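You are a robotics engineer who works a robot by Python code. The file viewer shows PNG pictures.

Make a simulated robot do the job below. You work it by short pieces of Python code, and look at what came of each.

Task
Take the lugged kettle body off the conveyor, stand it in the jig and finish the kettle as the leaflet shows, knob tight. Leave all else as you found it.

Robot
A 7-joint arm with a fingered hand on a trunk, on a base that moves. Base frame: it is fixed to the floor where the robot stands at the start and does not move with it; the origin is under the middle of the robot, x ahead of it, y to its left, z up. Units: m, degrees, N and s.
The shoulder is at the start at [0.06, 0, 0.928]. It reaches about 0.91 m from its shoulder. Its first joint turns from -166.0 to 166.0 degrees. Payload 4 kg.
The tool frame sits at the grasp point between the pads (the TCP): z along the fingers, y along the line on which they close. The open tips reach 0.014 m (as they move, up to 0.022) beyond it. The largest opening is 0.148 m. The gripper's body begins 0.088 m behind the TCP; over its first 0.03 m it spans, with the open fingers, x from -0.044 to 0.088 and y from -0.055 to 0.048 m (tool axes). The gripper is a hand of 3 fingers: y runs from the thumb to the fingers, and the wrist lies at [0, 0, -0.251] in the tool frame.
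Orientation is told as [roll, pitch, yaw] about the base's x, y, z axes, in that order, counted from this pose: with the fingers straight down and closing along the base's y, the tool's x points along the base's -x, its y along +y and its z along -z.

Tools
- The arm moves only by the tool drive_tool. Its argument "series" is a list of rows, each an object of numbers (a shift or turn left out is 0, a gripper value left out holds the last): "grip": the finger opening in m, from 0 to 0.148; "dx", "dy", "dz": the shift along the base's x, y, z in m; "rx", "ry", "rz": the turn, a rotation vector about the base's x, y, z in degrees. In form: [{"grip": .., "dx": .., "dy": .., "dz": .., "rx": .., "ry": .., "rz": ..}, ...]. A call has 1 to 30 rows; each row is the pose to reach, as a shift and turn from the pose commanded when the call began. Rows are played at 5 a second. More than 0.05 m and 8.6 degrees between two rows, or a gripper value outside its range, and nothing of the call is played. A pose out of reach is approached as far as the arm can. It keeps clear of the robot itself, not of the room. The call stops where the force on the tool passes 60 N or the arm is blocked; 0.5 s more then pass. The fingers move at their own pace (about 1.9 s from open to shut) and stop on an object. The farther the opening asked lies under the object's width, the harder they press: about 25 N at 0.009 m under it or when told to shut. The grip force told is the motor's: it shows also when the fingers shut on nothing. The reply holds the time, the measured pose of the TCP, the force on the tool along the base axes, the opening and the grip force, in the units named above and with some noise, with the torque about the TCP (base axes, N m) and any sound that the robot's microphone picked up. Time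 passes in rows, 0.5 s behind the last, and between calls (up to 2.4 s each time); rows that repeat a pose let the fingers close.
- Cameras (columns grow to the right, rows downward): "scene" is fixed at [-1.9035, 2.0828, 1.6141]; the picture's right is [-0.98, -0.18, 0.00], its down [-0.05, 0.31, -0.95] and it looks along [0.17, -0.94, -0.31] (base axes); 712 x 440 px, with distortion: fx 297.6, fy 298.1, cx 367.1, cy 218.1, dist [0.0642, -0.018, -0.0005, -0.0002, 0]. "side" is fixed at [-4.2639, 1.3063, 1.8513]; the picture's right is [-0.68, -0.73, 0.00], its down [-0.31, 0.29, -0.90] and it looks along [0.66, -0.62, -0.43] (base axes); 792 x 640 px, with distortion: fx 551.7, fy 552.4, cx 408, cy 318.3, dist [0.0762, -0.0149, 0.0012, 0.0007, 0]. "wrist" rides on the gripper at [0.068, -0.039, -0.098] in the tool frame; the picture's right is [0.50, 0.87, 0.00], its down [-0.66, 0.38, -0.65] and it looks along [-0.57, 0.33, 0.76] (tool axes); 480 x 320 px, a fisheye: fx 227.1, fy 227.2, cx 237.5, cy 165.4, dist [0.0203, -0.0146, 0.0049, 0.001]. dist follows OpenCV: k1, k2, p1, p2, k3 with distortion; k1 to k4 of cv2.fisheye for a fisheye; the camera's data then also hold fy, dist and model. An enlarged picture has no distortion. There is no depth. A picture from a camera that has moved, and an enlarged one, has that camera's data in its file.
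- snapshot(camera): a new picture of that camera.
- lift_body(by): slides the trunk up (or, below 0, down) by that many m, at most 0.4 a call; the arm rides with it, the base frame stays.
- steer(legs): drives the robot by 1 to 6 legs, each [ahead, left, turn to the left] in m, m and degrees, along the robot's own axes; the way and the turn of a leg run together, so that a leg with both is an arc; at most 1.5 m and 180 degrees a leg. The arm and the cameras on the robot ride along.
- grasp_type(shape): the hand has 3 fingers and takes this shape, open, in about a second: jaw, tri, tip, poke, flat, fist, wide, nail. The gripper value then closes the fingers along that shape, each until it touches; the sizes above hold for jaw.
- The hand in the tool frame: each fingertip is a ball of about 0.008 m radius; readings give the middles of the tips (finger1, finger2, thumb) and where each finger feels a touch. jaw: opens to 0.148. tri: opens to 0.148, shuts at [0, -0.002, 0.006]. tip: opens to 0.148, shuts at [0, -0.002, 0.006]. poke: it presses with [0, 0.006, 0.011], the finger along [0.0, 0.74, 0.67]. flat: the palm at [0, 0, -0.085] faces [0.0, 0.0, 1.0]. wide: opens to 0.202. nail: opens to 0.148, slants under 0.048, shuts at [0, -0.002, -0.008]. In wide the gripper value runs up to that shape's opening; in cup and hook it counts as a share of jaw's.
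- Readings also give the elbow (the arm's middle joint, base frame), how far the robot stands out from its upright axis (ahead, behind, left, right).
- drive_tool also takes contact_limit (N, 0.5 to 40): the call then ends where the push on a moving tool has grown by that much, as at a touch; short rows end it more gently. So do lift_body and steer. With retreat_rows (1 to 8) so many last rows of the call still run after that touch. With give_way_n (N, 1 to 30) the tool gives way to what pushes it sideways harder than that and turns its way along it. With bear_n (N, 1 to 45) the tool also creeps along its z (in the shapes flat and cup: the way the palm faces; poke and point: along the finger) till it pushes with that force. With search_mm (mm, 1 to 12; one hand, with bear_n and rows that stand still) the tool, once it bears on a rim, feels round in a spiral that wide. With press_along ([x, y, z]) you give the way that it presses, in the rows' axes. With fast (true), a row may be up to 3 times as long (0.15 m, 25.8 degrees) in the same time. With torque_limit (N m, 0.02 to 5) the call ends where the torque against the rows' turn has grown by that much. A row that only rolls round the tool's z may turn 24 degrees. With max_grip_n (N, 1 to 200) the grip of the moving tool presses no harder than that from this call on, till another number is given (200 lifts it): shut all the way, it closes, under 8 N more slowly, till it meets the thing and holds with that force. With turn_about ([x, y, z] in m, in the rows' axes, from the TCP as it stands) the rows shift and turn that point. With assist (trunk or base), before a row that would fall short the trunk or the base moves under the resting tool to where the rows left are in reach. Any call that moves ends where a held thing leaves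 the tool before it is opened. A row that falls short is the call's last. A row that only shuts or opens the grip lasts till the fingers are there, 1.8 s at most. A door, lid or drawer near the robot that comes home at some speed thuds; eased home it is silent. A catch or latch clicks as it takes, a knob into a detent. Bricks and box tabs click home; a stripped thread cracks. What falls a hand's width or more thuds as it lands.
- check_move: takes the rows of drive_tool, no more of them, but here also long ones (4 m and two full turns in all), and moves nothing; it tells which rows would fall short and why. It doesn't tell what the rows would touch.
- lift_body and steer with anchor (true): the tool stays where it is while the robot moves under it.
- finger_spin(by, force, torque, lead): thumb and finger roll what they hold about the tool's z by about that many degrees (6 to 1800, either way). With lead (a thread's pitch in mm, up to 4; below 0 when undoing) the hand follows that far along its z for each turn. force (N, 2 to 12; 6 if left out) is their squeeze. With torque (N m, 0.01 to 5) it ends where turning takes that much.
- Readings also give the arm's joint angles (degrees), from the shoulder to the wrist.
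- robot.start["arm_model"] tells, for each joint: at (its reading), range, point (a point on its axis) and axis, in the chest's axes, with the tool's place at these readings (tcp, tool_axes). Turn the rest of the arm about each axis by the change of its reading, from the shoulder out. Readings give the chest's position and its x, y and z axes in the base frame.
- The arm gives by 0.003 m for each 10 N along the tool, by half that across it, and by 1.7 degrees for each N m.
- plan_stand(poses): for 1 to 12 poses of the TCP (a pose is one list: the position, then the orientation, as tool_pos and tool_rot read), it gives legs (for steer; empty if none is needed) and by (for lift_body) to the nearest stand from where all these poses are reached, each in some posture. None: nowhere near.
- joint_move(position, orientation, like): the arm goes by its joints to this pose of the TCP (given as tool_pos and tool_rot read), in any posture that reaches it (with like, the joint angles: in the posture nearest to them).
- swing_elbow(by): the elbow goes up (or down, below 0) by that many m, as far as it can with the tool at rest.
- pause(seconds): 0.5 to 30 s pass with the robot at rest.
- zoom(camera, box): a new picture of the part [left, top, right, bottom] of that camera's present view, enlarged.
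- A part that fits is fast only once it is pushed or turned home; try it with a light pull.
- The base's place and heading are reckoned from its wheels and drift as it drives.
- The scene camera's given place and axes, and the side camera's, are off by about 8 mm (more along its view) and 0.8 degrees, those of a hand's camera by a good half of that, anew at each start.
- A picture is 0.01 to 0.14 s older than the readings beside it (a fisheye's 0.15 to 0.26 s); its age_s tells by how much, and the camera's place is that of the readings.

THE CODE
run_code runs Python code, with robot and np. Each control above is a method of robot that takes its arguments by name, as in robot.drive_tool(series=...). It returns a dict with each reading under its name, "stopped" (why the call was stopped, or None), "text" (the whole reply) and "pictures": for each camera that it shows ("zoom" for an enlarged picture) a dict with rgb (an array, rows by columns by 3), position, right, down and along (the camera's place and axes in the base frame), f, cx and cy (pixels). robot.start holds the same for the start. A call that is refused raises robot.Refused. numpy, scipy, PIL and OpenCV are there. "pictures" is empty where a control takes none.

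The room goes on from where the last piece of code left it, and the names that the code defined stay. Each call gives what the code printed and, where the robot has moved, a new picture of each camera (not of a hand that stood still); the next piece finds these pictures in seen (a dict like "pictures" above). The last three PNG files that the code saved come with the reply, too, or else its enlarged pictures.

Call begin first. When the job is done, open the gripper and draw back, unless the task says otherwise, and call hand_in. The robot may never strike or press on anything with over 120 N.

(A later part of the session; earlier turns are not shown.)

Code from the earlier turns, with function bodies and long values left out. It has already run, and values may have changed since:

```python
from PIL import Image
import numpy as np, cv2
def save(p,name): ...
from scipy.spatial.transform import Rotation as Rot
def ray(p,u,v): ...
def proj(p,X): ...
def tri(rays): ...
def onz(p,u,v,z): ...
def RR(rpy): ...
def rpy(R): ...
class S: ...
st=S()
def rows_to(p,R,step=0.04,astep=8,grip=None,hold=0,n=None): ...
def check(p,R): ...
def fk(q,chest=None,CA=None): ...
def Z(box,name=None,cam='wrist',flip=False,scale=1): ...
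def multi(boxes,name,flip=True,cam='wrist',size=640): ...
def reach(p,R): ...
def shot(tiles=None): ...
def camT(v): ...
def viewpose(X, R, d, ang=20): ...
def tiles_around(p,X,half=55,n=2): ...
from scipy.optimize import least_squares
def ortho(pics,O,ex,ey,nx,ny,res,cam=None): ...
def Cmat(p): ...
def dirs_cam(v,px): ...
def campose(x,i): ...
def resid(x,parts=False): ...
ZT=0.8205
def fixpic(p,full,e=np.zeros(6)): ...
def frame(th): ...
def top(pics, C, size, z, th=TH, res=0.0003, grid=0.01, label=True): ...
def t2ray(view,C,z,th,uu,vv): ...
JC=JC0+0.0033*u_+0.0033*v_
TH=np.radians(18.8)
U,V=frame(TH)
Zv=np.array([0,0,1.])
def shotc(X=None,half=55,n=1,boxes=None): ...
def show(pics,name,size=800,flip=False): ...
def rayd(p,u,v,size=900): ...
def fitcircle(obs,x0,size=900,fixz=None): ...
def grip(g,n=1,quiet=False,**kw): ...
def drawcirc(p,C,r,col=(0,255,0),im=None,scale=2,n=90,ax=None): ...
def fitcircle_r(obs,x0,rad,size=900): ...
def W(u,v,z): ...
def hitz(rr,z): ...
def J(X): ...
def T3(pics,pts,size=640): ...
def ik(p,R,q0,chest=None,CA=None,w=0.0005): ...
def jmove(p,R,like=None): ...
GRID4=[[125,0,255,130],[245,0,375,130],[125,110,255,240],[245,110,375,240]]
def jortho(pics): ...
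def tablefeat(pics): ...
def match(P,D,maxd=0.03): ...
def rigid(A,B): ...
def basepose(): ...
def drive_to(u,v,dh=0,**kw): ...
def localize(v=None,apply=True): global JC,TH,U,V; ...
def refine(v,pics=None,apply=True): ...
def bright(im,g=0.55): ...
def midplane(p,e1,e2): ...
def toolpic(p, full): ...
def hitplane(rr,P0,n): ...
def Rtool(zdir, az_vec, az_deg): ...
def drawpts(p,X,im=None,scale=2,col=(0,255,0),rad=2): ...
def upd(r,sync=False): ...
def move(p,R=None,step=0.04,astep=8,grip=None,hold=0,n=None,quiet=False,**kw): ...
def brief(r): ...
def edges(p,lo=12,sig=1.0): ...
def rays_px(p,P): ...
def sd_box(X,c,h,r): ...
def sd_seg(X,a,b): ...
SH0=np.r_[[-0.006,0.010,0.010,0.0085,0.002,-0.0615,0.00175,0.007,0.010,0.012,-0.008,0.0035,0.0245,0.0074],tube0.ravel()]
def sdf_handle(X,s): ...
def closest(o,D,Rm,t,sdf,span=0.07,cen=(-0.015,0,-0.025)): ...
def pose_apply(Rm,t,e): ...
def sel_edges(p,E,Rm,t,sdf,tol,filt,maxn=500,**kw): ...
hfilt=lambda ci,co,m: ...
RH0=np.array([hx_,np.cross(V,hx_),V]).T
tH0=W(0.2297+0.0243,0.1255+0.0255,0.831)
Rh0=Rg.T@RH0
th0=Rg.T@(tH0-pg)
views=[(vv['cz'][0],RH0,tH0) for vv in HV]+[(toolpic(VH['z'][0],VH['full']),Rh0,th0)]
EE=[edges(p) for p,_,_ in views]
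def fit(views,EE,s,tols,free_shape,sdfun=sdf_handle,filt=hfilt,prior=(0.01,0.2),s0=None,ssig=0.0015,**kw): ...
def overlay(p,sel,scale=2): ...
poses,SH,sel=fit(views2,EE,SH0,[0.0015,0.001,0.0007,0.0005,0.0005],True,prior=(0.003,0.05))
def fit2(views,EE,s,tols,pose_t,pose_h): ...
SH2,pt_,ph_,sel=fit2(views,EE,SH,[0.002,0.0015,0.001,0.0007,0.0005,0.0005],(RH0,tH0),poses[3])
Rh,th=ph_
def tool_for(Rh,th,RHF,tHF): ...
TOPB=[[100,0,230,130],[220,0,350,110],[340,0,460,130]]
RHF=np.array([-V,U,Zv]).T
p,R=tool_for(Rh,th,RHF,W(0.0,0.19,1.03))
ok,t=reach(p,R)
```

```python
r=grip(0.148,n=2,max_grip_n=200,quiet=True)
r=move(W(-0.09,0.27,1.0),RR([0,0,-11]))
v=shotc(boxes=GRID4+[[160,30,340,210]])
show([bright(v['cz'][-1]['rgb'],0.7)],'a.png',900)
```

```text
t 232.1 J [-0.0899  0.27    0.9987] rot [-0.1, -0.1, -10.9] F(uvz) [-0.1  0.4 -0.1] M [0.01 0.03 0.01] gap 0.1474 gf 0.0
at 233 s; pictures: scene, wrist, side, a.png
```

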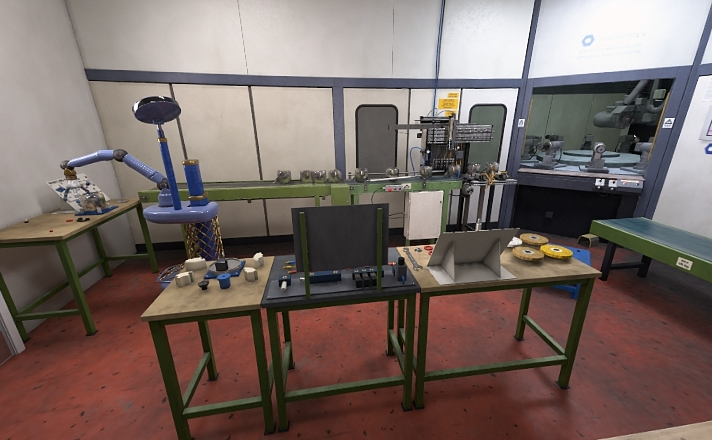

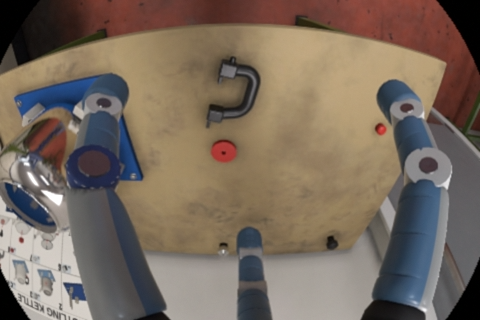

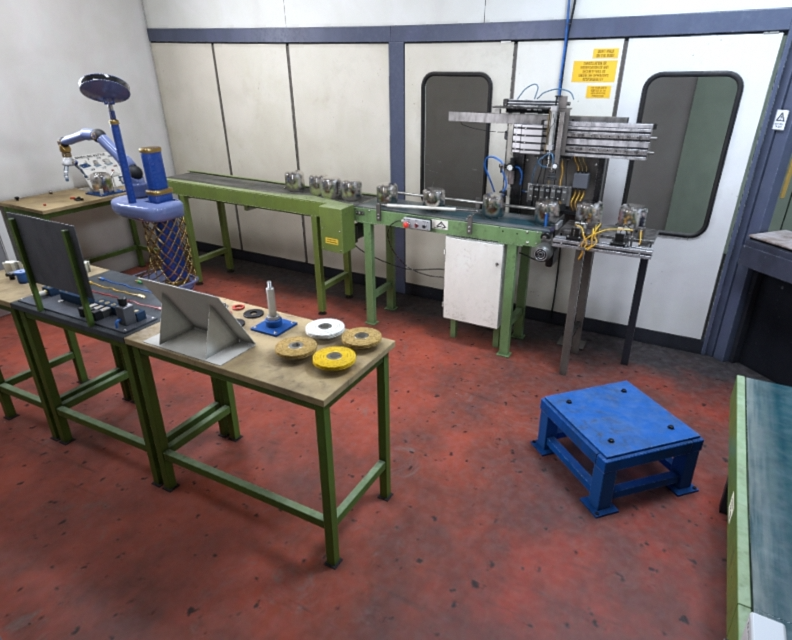

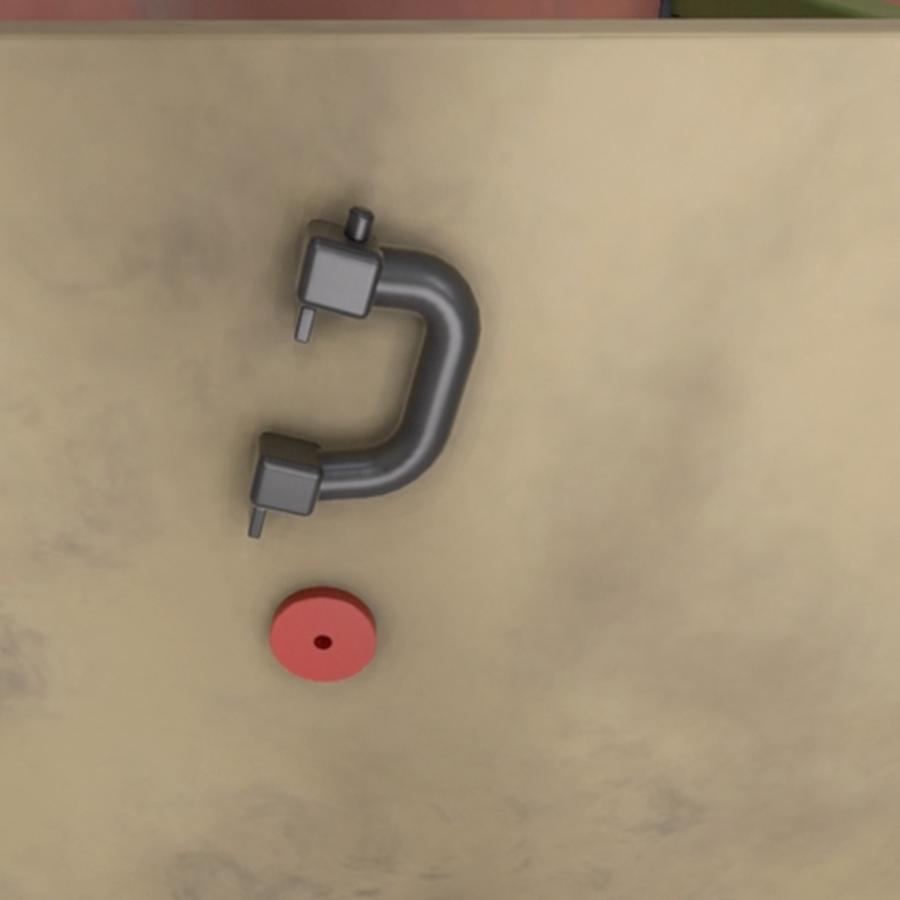

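```python
r=move(W(-0.16,0.2,1.02))
r=drive_to(-0.62,0.33)
r=move(W(-0.09,0.30,1.0),RR([0,0,-11]))
v=localize()
Hc=W(-0.05,0.25,0.83)
HV2=[]
for rp,p in [((0,0,-11),W(-0.075,0.27,0.95)),((0,0,-113),W(-0.05,0.28,0.95))]:
    r=move(p,RR(rp));vv=shotc(Hc,62);vv['z']+= [Z(b) for b in GRID4];vv['cz']=[fixpic(q,vv['full']) for q in vv['z']];refine(vv);HV2.append(vv)
Image.fromarray(np.hstack([bright(top(vv['cz'][:1],Hc,0.14,0.838,th=TH,res=0.0002),0.7) for vv in HV2])).save('b.png')
```

```text
t 233.7 J [-0.1576  0.1994  1.0198] rot [0.2, -0.3, -11.1] F(uvz) [-0.7 -0.3  0.5] M [-0.02  0.01  0.02] gap 0.1474 gf 0.1
t 235.4 J [-0.0804  0.3675  1.0205] rot [-0.1, -0.2, -11.3] F(uvz) [-0.1  0.3  0.2] M [0.02 0.03 0.02] gap 0.1474 gf 0.1
base (array([-0.6189,  0.325 ]), np.float64(0.13782553361449246))
t 236.2 J [-0.0909  0.2966  0.9959] rot [0.0, -0.2, -11.3] F(uvz) [-0.3  0.2  0.9] M [-0.02 -0.    0.04] gap 0.1474 gf 0.0
loc 1734 [0.1702 0.2581] [ 1.0044 -4.1033] -0.236 1.0036
t 237.7 J [-0.0757  0.2667  0.9453] rot [-0.1, 0.0, -10.7] F(uvz) [-0.4  0.4 -0.8] M [ 0.    0.03 -0.01] gap 0.1474 gf 0.0
refine 1047 [-1.09  1.82 -0.88] [0.02 0.05 0.02]
t 241.2 J [-0.0505  0.2782  0.9492] rot [-0.1, -0.1, -113.1] F(uvz) [-0.5  0.1  0. ] M [-0.    0.02 -0.01] gap 0.1474 gf 0.0
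refine 431 [-1.75  0.76  0.04] [-0.01  0.05 -0.02]
at 242 s; pictures: scene, wrist, side, b.png
```

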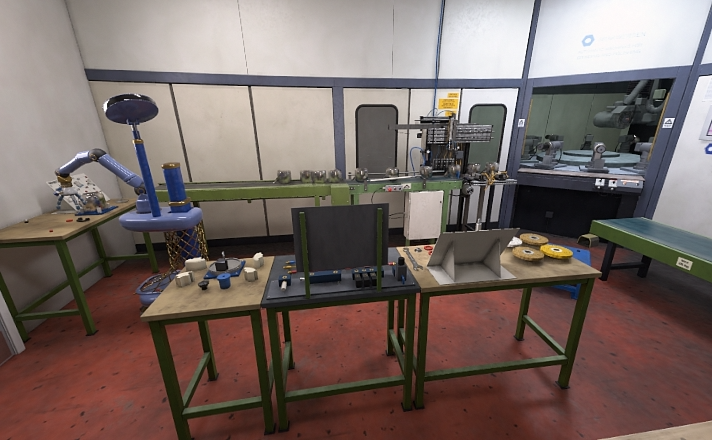

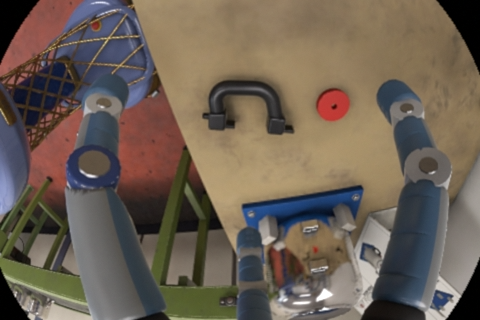

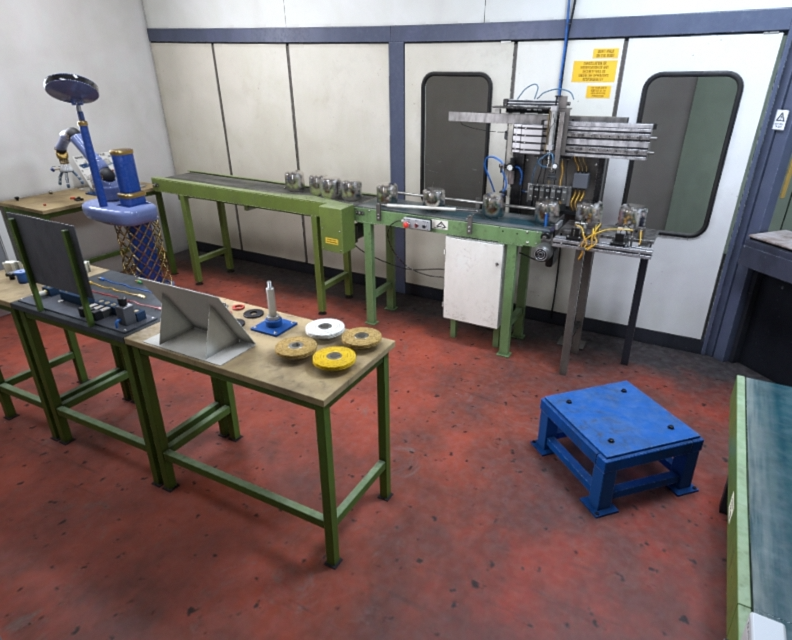

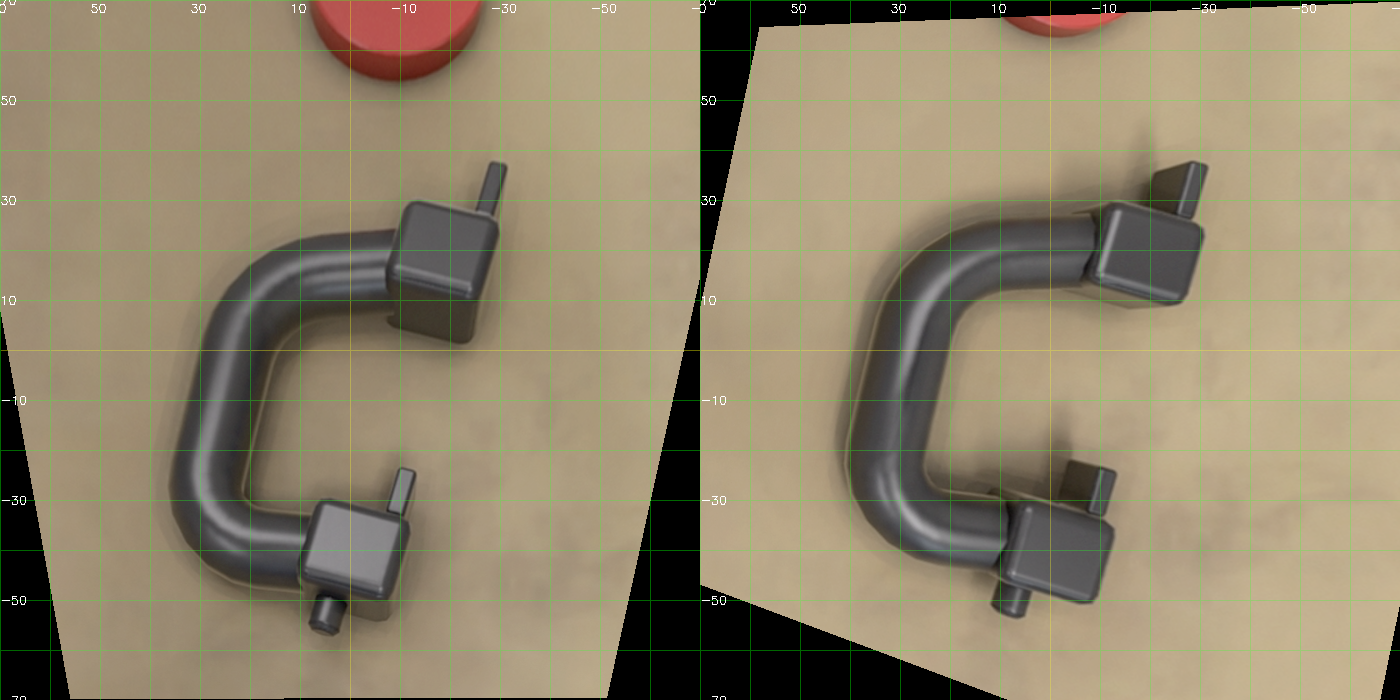

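```python
JC=JC+0.0014*U-0.0013*V
hz=-0.958*U+0.288*V;hxh=-0.288*U-0.958*V;t4=np.radians(4.2)
hx=hxh*np.cos(t4)+Zv*np.sin(t4);RH=np.array([hx,np.cross(hz,hx),hz]).T;tH=W(-0.0836,0.2417,0.831)
barc=tH+RH@[-0.041,0,-0.0135];print(J(barc))
t9=np.radians(9);zg=-Zv*np.cos(t9)+hxh*np.sin(t9)
Rg=Rtool(zg,hxh-0.06*hz,150);ein=Rg@[np.cos(np.radians(150)),np.sin(np.radians(150)),0]
tipc=barc-0.0045*hxh;tipc[2]=ZT+0.008+0.012*np.sin(t9);pg=tipc-0.006*zg;print(J(pg))
r=grip(0.036,n=2,quiet=True)
r=move(pg+[0,0,0.03],Rg);print(r['joint angles'])
r=move(pg+[0,0,0.006],step=0.01,quiet=True)
r=move(pg-[0,0,0.005],step=0.001,contact_limit=3)
v=shotc(boxes=[[165,90,345,270]]);brief(st.last);print(v['tips'])
p=v['cz'][0];im=drawpts(p,[tH+RH@[x_,0,z_] for x_,z_ in SH2[14:].reshape(-1,2)])
Image.fromarray(bright(im,0.7)).save('a.png')
```

```text
[-0.0589  0.277   0.828 ]
[-0.0573  0.2822  0.8363]
t 245.6 J [-0.0588  0.2803  0.865 ] rot [4.0, -7.9, -114.3] F(uvz) [ 0.2 -0.3  0. ] M [-0.01  0.03  0.01] gap 0.0355 gf 0.1
[-14.3, 42.3, -21.6, 91.3, 7.5, 51.0, 35.9]
t 248.8 J [-0.059   0.2794  0.8379] rot [4.1, -7.9, -114.4] F(uvz) [ 0.3 -0.4  1.4] M [ 0.02 -0.01 -0.03] gap 0.0366 gf 0.1 ('touch', [[0.0235, 0.009, 0.0147], None, None])
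  >> ["stopped in row 8: the force on the tool changed by as much as was asked; the commanded pose now lies on the row's line, as far along as the tool got"]
t 249.3 J [-0.059   0.2795  0.8382] rot [4.1, -7.9, -114.4] F(uvz) [ 0.1 -0.1  0.9] M [ 0.03 -0.02  0.01] gap 0.0359 gf 0.1 ('touch', [[0.0233, 0.0079, 0.0151], None, None])
[[ 0.0224  0.013   0.0062]
 [-0.0227  0.0125  0.0054]
 [ 0.     -0.0259  0.0061]]
at 249 s; pictures: scene, wrist, side, a.png
```

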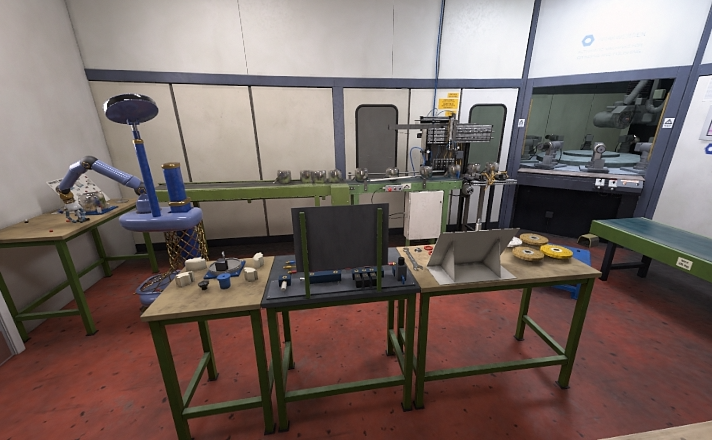

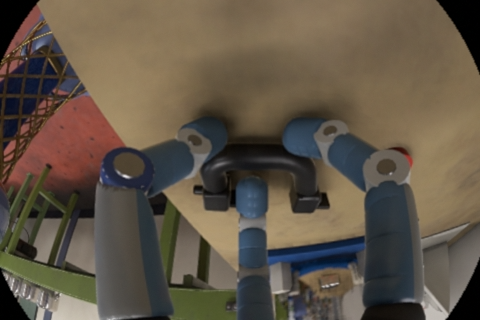

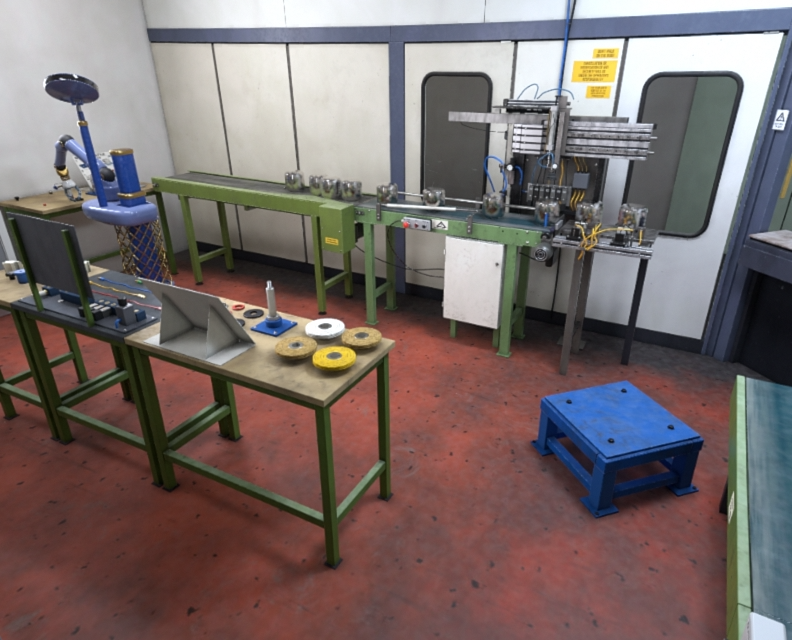

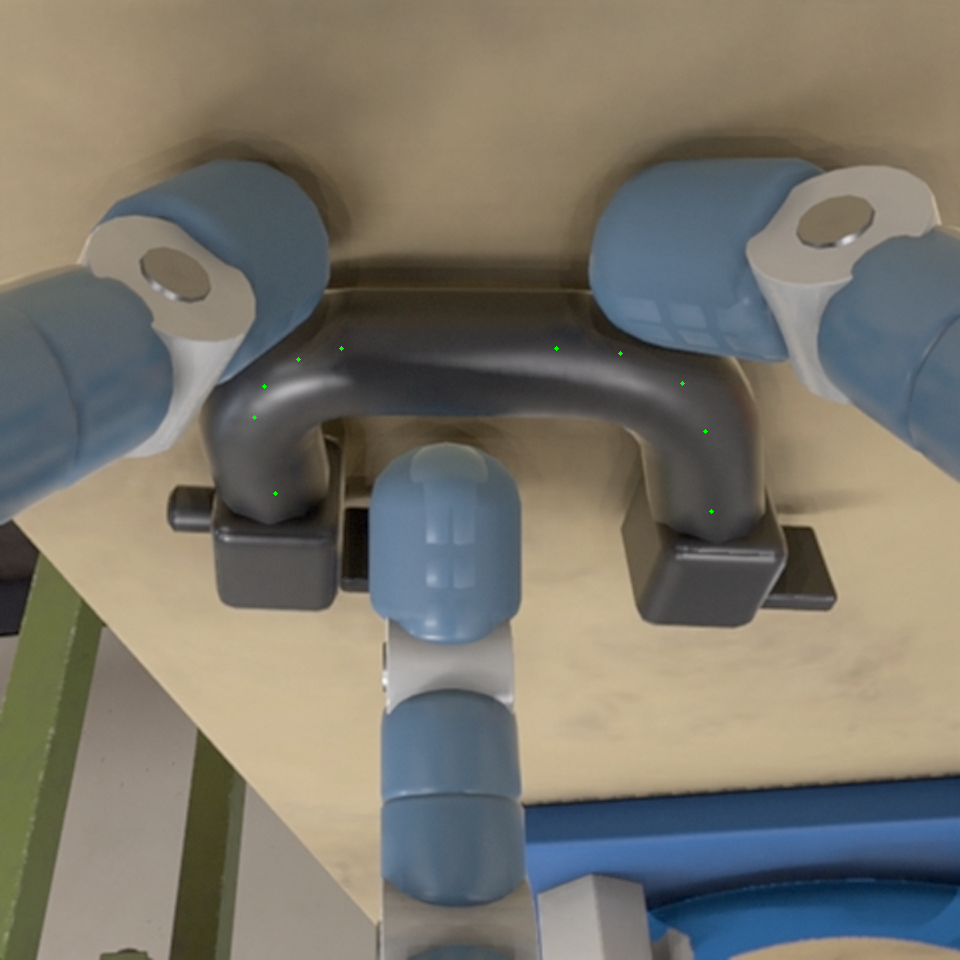

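```python
r=grip(0.0,n=5,max_grip_n=7)
for i in range(4):
    r=move(st.p-[0,0,0.0012],hold=2);print(r['fingertips'])
    if r.get('mean force',r['force'])[2]>7: break
v=shot([[165,90,345,270]]);brief(st.last)
def inhand(v,Rh0,th0,tols=(0.004,0.003,0.002,0.001,0.0007,0.0005),k=0,name='a.png'):
    p=toolpic(v['z'][k],v['full']);ps,_,sel=fit([(p,Rh0,th0)],[edges(p)],SH2,tols,False)
    Image.fromarray(overlay(p,sel[0])).save(name);Rh,th=ps[0]
    print('d',(th-th0)@Rh0*1000,np.degrees(Rot.from_matrix(Rh0.T@Rh).as_rotvec()),'bar in tool',th+Rh@[-0.041,0,-0.0135])
    return Rh,th
Rh,th=inhand(v,Rg.T@RH,Rg.T@(tH-v['pos']))
```

```text
t 251.1 J [-0.0588  0.2798  0.838 ] rot [4.1, -7.9, -114.4] F(uvz) [0.3 0.2 1. ] M [0.01 0.03 0.  ] gap 0.0182 gf 7.0 ('touch', [[0.0036, 0.0037, 0.0095], [-0.0119, 0.0065, 0.0082], [-0.0045, -0.0091, 0.0053]])
[[0.0082, 0.0012, 0.0036], [-0.0169, 0.0085, 0.0047], [0.0006, -0.0119, 0.0029]] [('touch', [[0.0036, 0.0037, 0.0095], [-0.0119, 0.0065, 0.0082], [-0.0045, -0.0091, 0.0053]])]
t 251.8 J [-0.0586  0.2797  0.8379] rot [4.1, -7.9, -114.4] F(uvz) [-0.3 -0.3  2.8] M [-0.03  0.03  0.03] gap 0.0177 gf 7.5 ('touch', [[0.0027, 0.0039, 0.0091], [-0.0119, 0.0066, 0.0078], [-0.0038, -0.0091, 0.0066]])
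[[0.0082, 0.0012, 0.0036], [-0.0164, 0.0091, 0.0063], [0.0006, -0.0119, 0.0029]]
t 252.5 J [-0.0585  0.2797  0.8375] rot [4.1, -7.9, -114.4] F(uvz) [-0.3 -0.4  5.4] M [-0.06 -0.01  0.  ] gap 0.0177 gf 7.0 ('touch', [[0.0026, 0.0031, 0.0075], [-0.0134, 0.0064, 0.0067], [-0.0037, -0.0086, 0.0058]])
[[0.0082, 0.0012, 0.0036], [-0.0164, 0.0091, 0.0063], [0.0006, -0.0119, 0.0029]]
t 253.2 J [-0.0578  0.2804  0.8364] rot [4.1, -7.9, -114.4] F(uvz) [-0.4  0.1  7.3] M [-0.06  0.05 -0.02] gap 0.0178 gf 6.8 ('touch', [[0.0024, 0.0026, 0.0065], [-0.0131, 0.0063, 0.0074], [-0.0035, -0.0094, 0.0062]])
[[0.0077, 0.001, 0.0029], [-0.0164, 0.0091, 0.0063], [0.0006, -0.0119, 0.0029]]
t 253.7 J [-0.0578  0.2804  0.8364] rot [4.1, -7.9, -114.4] F(uvz) [-0.6 -0.3  7.2] M [-0.07  0.01 -0.01] gap 0.0178 gf 6.8 ('touch', [[0.0032, 0.0029, 0.0064], [-0.0129, 0.0057, 0.0066], [-0.0041, -0.0087, 0.0056]])
n [467] mad mm [0.13]
d [ 4.3636 -0.0968  1.9186] [-0.0345 -0.2218  1.0354] bar in tool [-0.0067  0.0013  0.0101]
at 254 s; pictures: scene, wrist, side, a.png
```

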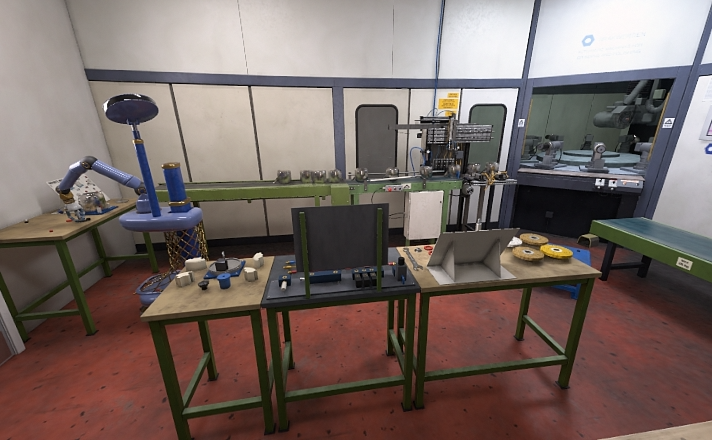

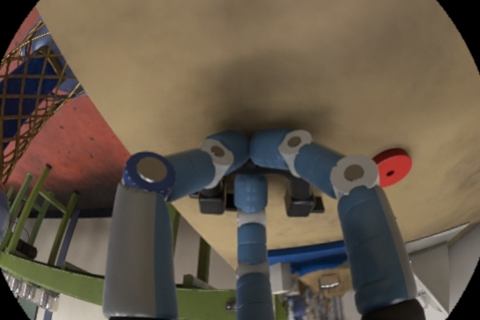

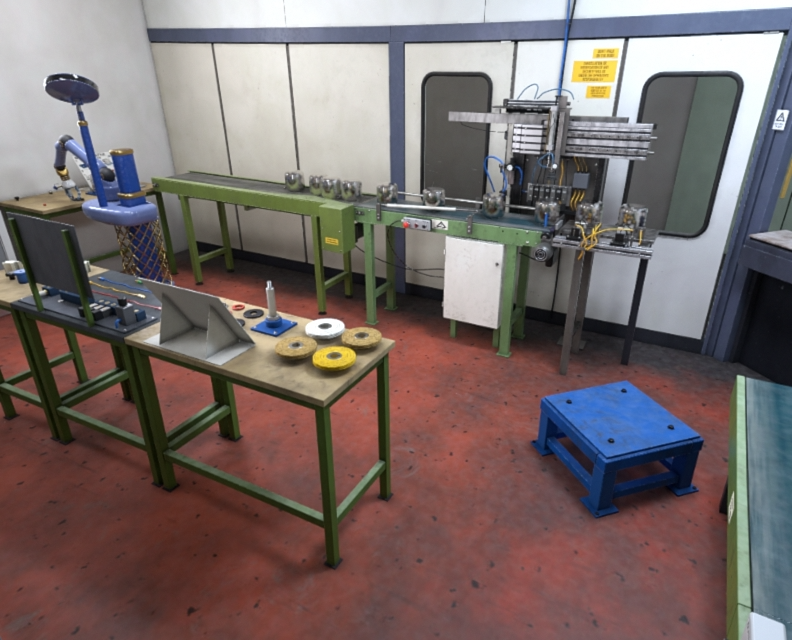

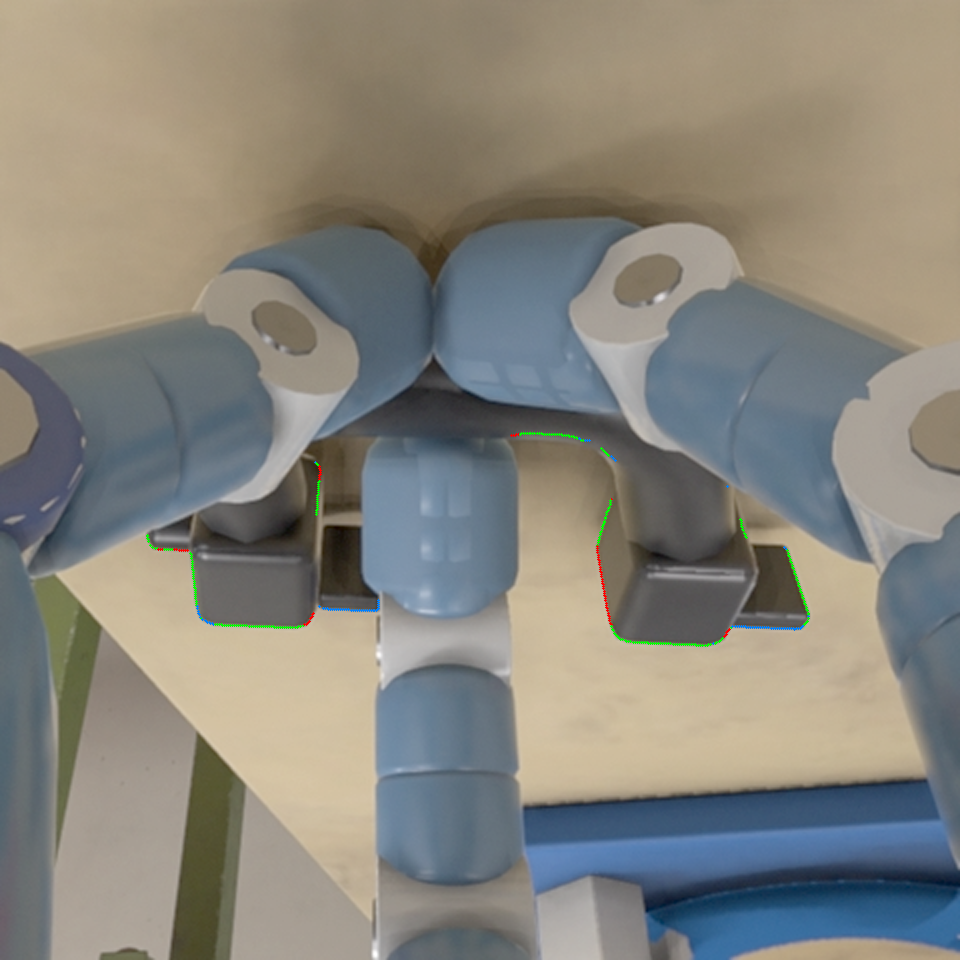

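```python
BAR=np.array([-0.041,0,-0.0135])
def hpose(phi,bar):
    f=np.radians(phi);hx=-U*np.cos(f)-Zv*np.sin(f);RHx=np.array([hx,np.cross(V,hx),V]).T
    return tool_for(Rh,th,RHx,np.array(bar)-RHx@BAR)
def path(wps,step=0.03,astep=8,**kw):
    rows=[];p0,R0_=st.p.copy(),st.R.copy();pa,Ra=p0,R0_
    for p,R in wps:
        rv=Rot.from_matrix(R@Ra.T).as_rotvec(degrees=True);n=int(max(1,np.ceil(np.linalg.norm(p-pa)/step),np.ceil(np.linalg.norm(rv)/astep)))
        for i in range(1,n+1):
            d=pa+(p-pa)*i/n-p0;w=Rot.from_matrix(Rot.from_rotvec(rv*i/n,degrees=True).as_matrix()@Ra@R0_.T).as_rotvec(degrees=True)
            rows.append(dict(zip(('dx','dy','dz','rx','ry','rz'),map(float,np.r_[d,w]))))
        pa,Ra=p,R
    return rows
def runpath(wps,step=0.03,astep=8,**kw):
    rows=path(wps,step,astep);assert len(rows)<=30,len(rows)
    t=robot.check_move(series=rows)['text'].split('\n')[0]
    if not t.startswith('every'): print(t);return None
    r=robot.drive_tool(series=rows,**kw);st.last=r;st.p,st.R=np.array(wps[-1][0]),wps[-1][1]
    if r['stopped']: upd(r,True)
    brief(r);return r
pf,Rf=hpose(82,W(0.02,0.36,ZT+0.053));print(J(pf),'elev',np.degrees(np.arcsin(-Rf[2,2])))
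for zz,rr_ in [(-0.041,0.049),(-0.015,0.029),(-0.09,0.04)]:
    print(J(pf+Rf@[-0.866*rr_,0.5*rr_,zz])[2]-0.009-ZT-0.007)
wps=[(st.p+[0,0,0.02],st.R),hpose(5,W(-0.01,0.36,ZT+0.03)),hpose(40,W(0.005,0.36,ZT+0.05)),(pf,Rf)]
r=runpath(wps,step=0.02)
if r and not r['stopped']:
    r=move(st.p-[0,0,0.011],step=0.002,contact_limit=1.5);print(r['joint angles'])
show([Z([55,195,95,225],cam='scene'),Z([35,165,95,210],cam='side')],'a.png',800)
```

```text
[0.0115 0.3582 0.882 ] elev 11.775828583286849
0.006015657999294161
0.020254473483594
0.02481096780678716
t 258.9 J [0.0107 0.3559 0.8795] rot [-65.1, 61.6, 131.3] F(uvz) [-0.2  0.9 -0.5] M [-0.01  0.01  0.01] gap 0.0167 gf 7.0 ('touch', [[0.0041, 0.0026, 0.0098], [-0.0112, 0.0054, 0.0074], None])
t 260.5 J [0.0122 0.3576 0.8753] rot [-65.1, 61.6, 131.3] F(uvz) [ 0.4 -0.6  2.1] M [-0.02 -0.03  0.01] gap 0.016 gf 6.6 ('touch', [[0.0037, 0.0022, 0.0106], [-0.0102, 0.0058, 0.0076], [-0.0022, -0.0103, 0.0088]])
  >> ["stopped in row 5: the force on the tool changed by as much as was asked; the commanded pose now lies on the row's line, as far along as the tool got"]
[19.5, 56.6, 26.0, 127.7, -0.2, -79.0, 94.2]
at 261 s; pictures: scene, wrist, side, a.png
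```

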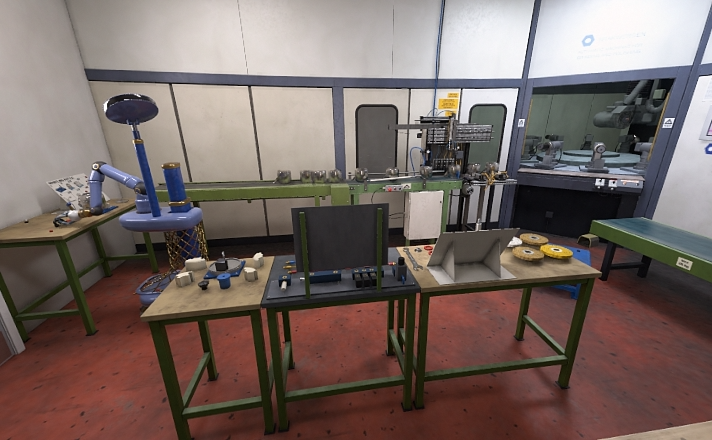

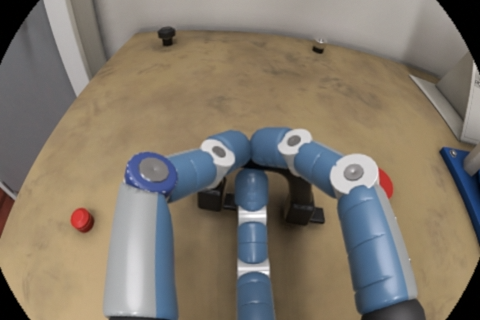

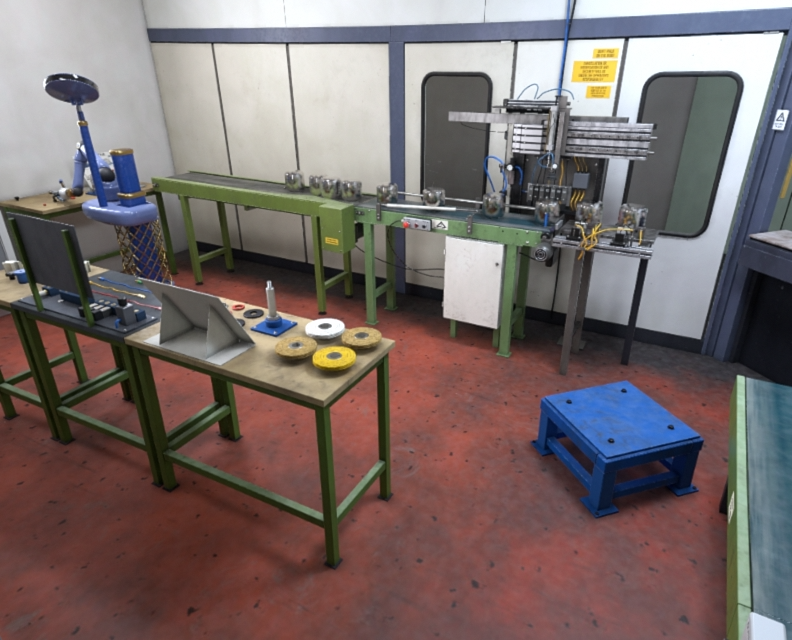

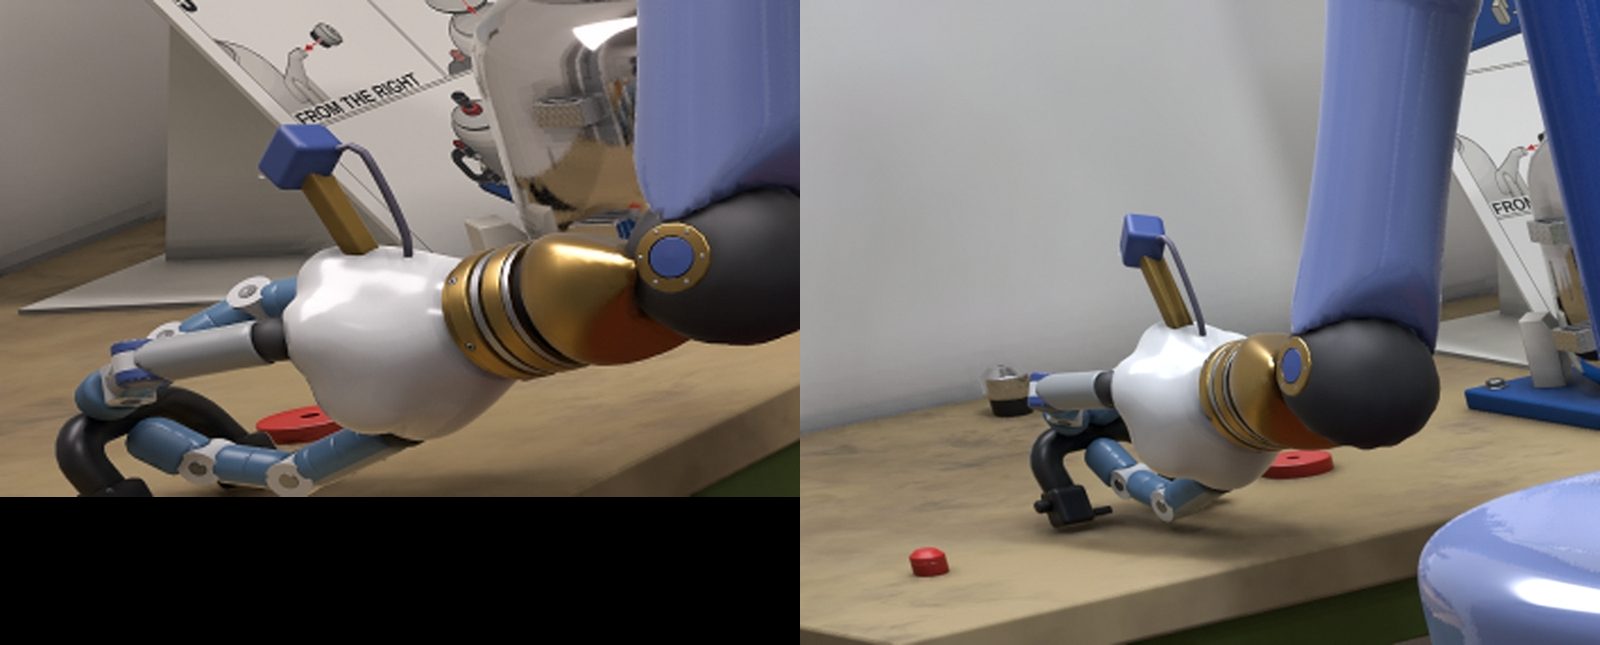

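```python
def shot0(boxes):
    r=st.last;p=robot.snapshot(camera='wrist')['pictures']['wrist']
    v=dict(full=p,pos=np.array(r['tool_pos']),rot=np.array(r['tool_rot']),z=[Z(b) for b in boxes],tips=np.array(r['fingertips']))
    v['cf']=fixpic(p,p);v['cz']=[fixpic(q,p) for q in v['z']];return v
v=shot0([[165,90,345,270]])
Rh,th=inhand(v,Rh,th)
Rw=RR(v['rot'])@Rh;tw=v['pos']+RR(v['rot'])@th
print(np.array([U,V,Zv])@Rw)
for z_ in (0.0085,-0.054):
    for y_ in (-0.0075,0.0075): print(J(tw+Rw@[0.0043,y_,z_]))
show([Z([50,200,90,230],cam='scene')],'b.png',800)
```

```text
n [500] mad mm [0.106]
d [-1.5891 -0.6817  0.6007] [ 7.952  -1.9485  6.0142] bar in tool [-0.0052  0.0017  0.013 ]
[[-0.236  -0.9625  0.1392]
 [ 0.0376  0.1341  0.9906]
 [-0.9714  0.2389  0.0045]]
[0.0234 0.3809 0.8217]
[0.009  0.3829 0.8253]
[0.0147 0.319  0.8214]
[0.0003 0.321  0.825 ]
at 261 s; pictures: a.png, b.png
```

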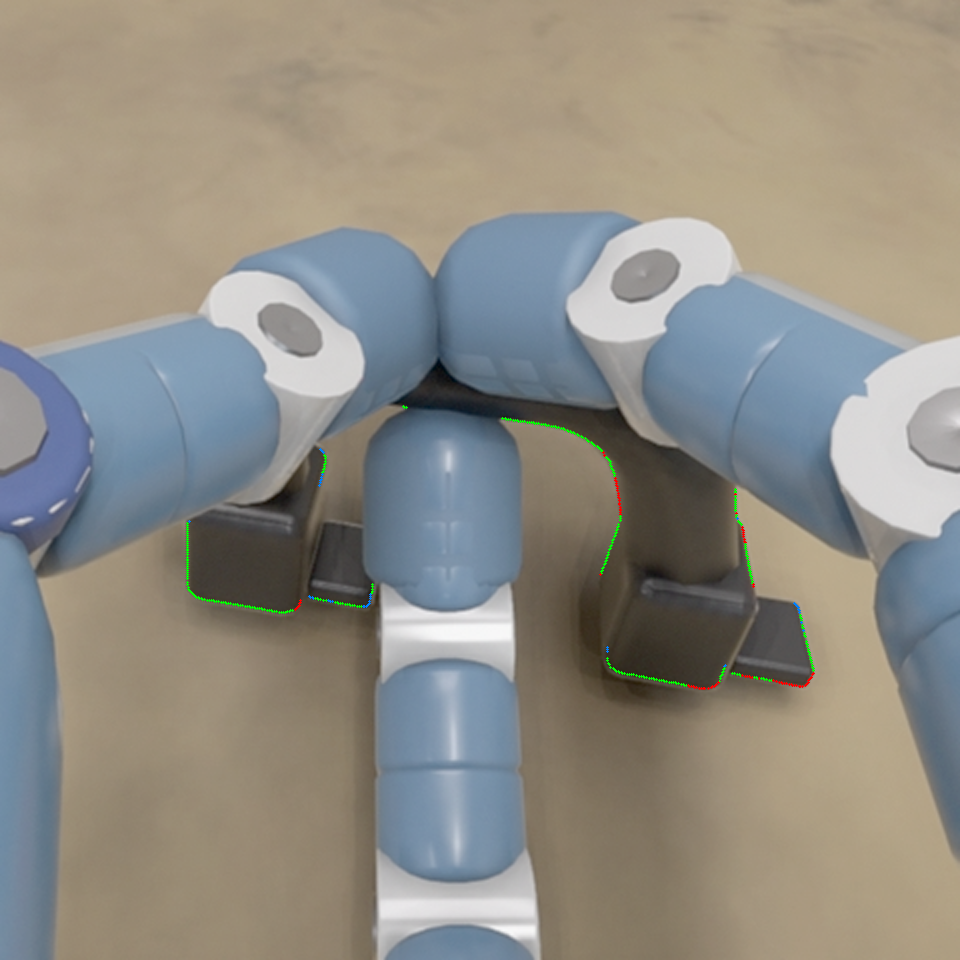

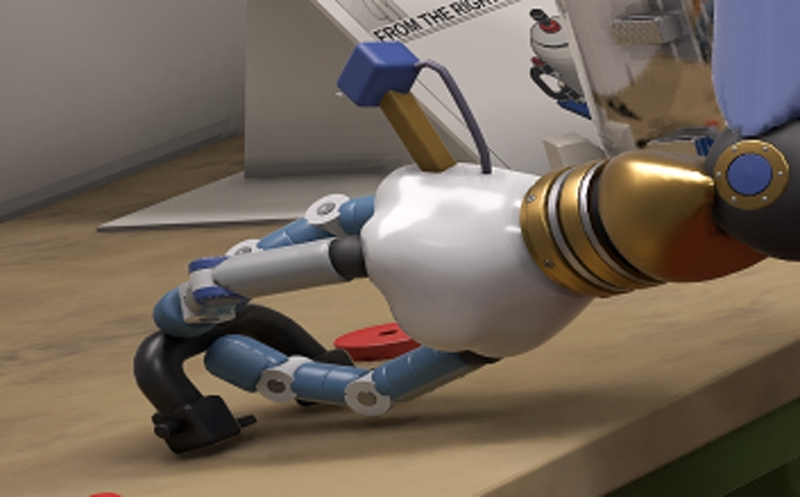

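```python
piv=W(0.019,0.35,ZT);ax=0.139*U+0.99*V
Q=Rot.from_rotvec(-ax*6,degrees=True).as_matrix();print(np.array([U,V,Zv])@Q@Rw[:,0])
p1=piv+Q@(st.p-piv);R1=Q@st.R
rows=path([(p1,R1)],astep=2.1)
l=dict(rows[-1]);rows+=[dict(l),dict(l,grip=0.022),dict(l,grip=0.03,dz=l['dz']+0.0015),dict(l,grip=0.034,dz=l['dz']+0.003)]
r=robot.drive_tool(series=rows);st.last=r;st.p=p1+[0,0,0.003];st.R=R1
if r['stopped']: upd(r,True)
brief(r)
v=shot([[165,90,345,270]]);brief(st.last)
show([bright(v['z'][0]['rgb'],0.7),Z([50,200,90,230],cam='scene')],'b.png',800)
```

```text
[-0.1341  0.0233 -0.991 ]
t 261.7 J [0.007  0.3585 0.875 ] rot [-74.4, 63.8, 122.8] F(uvz) [-0.4 -0.5  0.5] M [-0.01  0.03  0.03] gap 0.0128 gf 4.4
  >> ['stopped in row 4: the held thing left the tool; the commanded pose is now the measured one']
t 262.3 J [0.0069 0.3584 0.8752] rot [-74.4, 63.8, 122.8] F(uvz) [-0.  -0.1  0. ] M [ 0.01 -0.   -0.01] gap 0.0032 gf 0.0
at 262 s; pictures: scene, wrist, side, b.png
```

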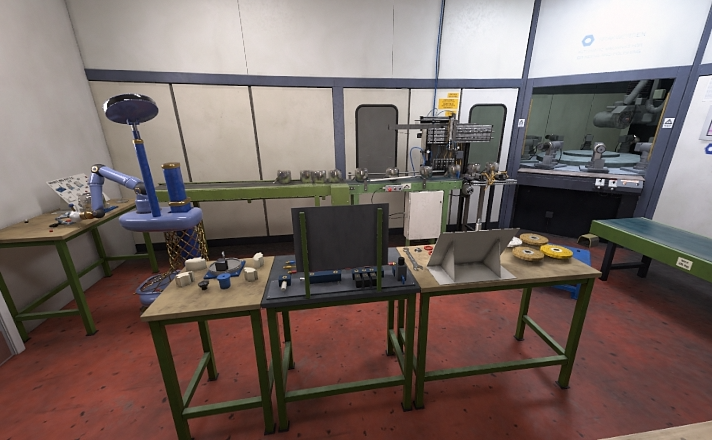

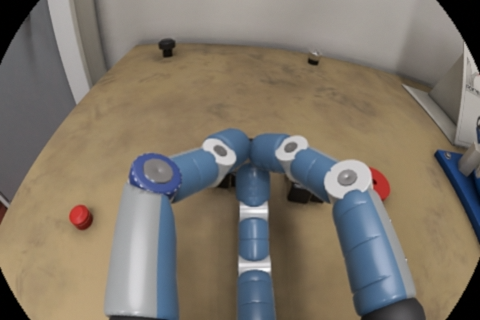

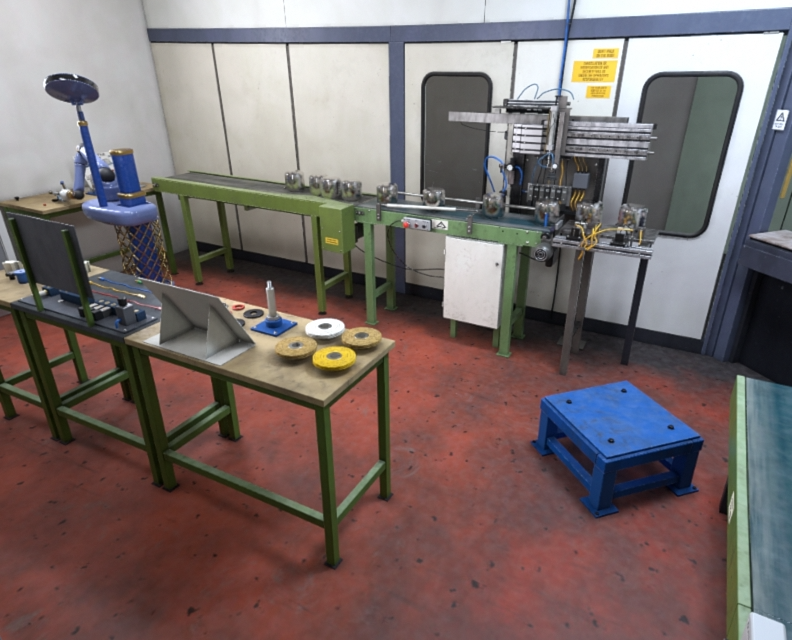

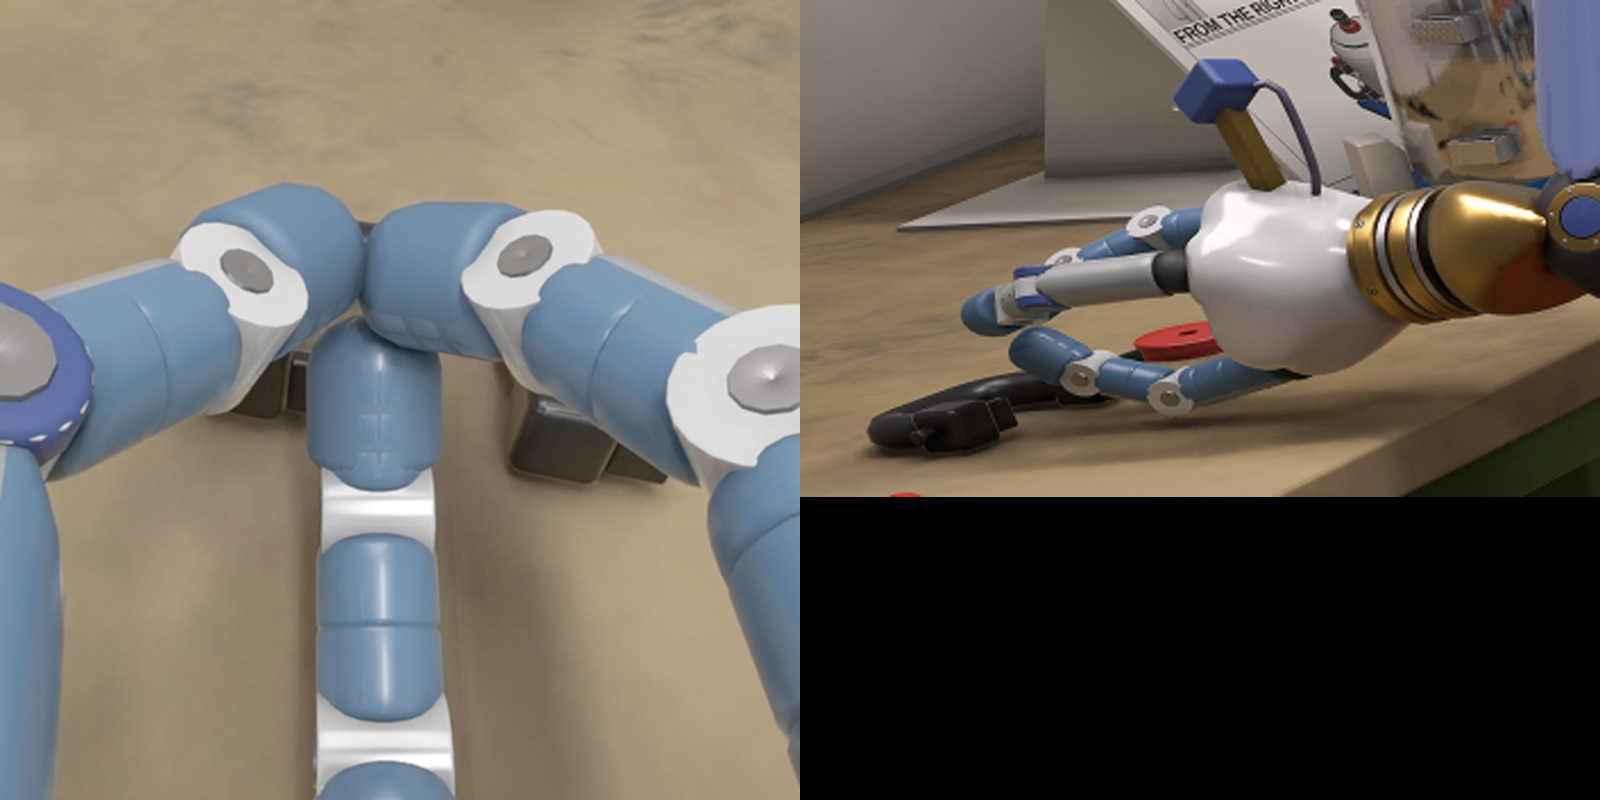

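```python
r=move(st.p+[0,0,0.06],step=0.02,quiet=True)
r=grip(0.148,n=1,quiet=True)
r=move(W(0.0,0.36,0.98),RR([0,0,-191]))
Hc=W(0.045,0.35,0.83)
HV2=[]
for rp,p in [((0,0,-191),W(0.05,0.35,0.94)),((0,0,-113),W(0.04,0.38,0.94))]:
    ok,t=reach(p,RR(rp))
    if not ok: print(t);continue
    r=move(p,RR(rp));vv=shotc(Hc,62);vv['z']+= [Z(b) for b in GRID4];vv['cz']=[fixpic(q,vv['full']) for q in vv['z']];refine(vv);HV2.append(vv)
Image.fromarray(np.hstack([bright(top(vv['cz'][:1],Hc,0.14,0.838,th=TH,res=0.0002),0.7) for vv in HV2])).save('b.png')
```

```text
t 268.1 J [-0.0011  0.3589  0.9799] rot [0.1, -0.2, 169.0] F(uvz) [-0.7  0.1 -0.9] M [ 0.04 -0.    0.03] gap 0.1474 gf 0.0
t 269.2 J [0.0493 0.3488 0.9387] rot [0.1, -0.4, 168.8] F(uvz) [0.1 0.9 0.7] M [0.   0.   0.03] gap 0.1474 gf 0.1
refine 123 [-0.91  0.67  0.43] [-0.04  0.04 -0.03]
t 272.2 J [0.0395 0.3783 0.9387] rot [0.0, -0.4, -113.1] F(uvz) [0.6 1.3 0.4] M [-0.03  0.02  0.01] gap 0.1474 gf 0.1
refine 883 [-0.63  0.67  0.03] [-0.02  0.   -0.03]
at 273 s; pictures: scene, wrist, side, b.png
```

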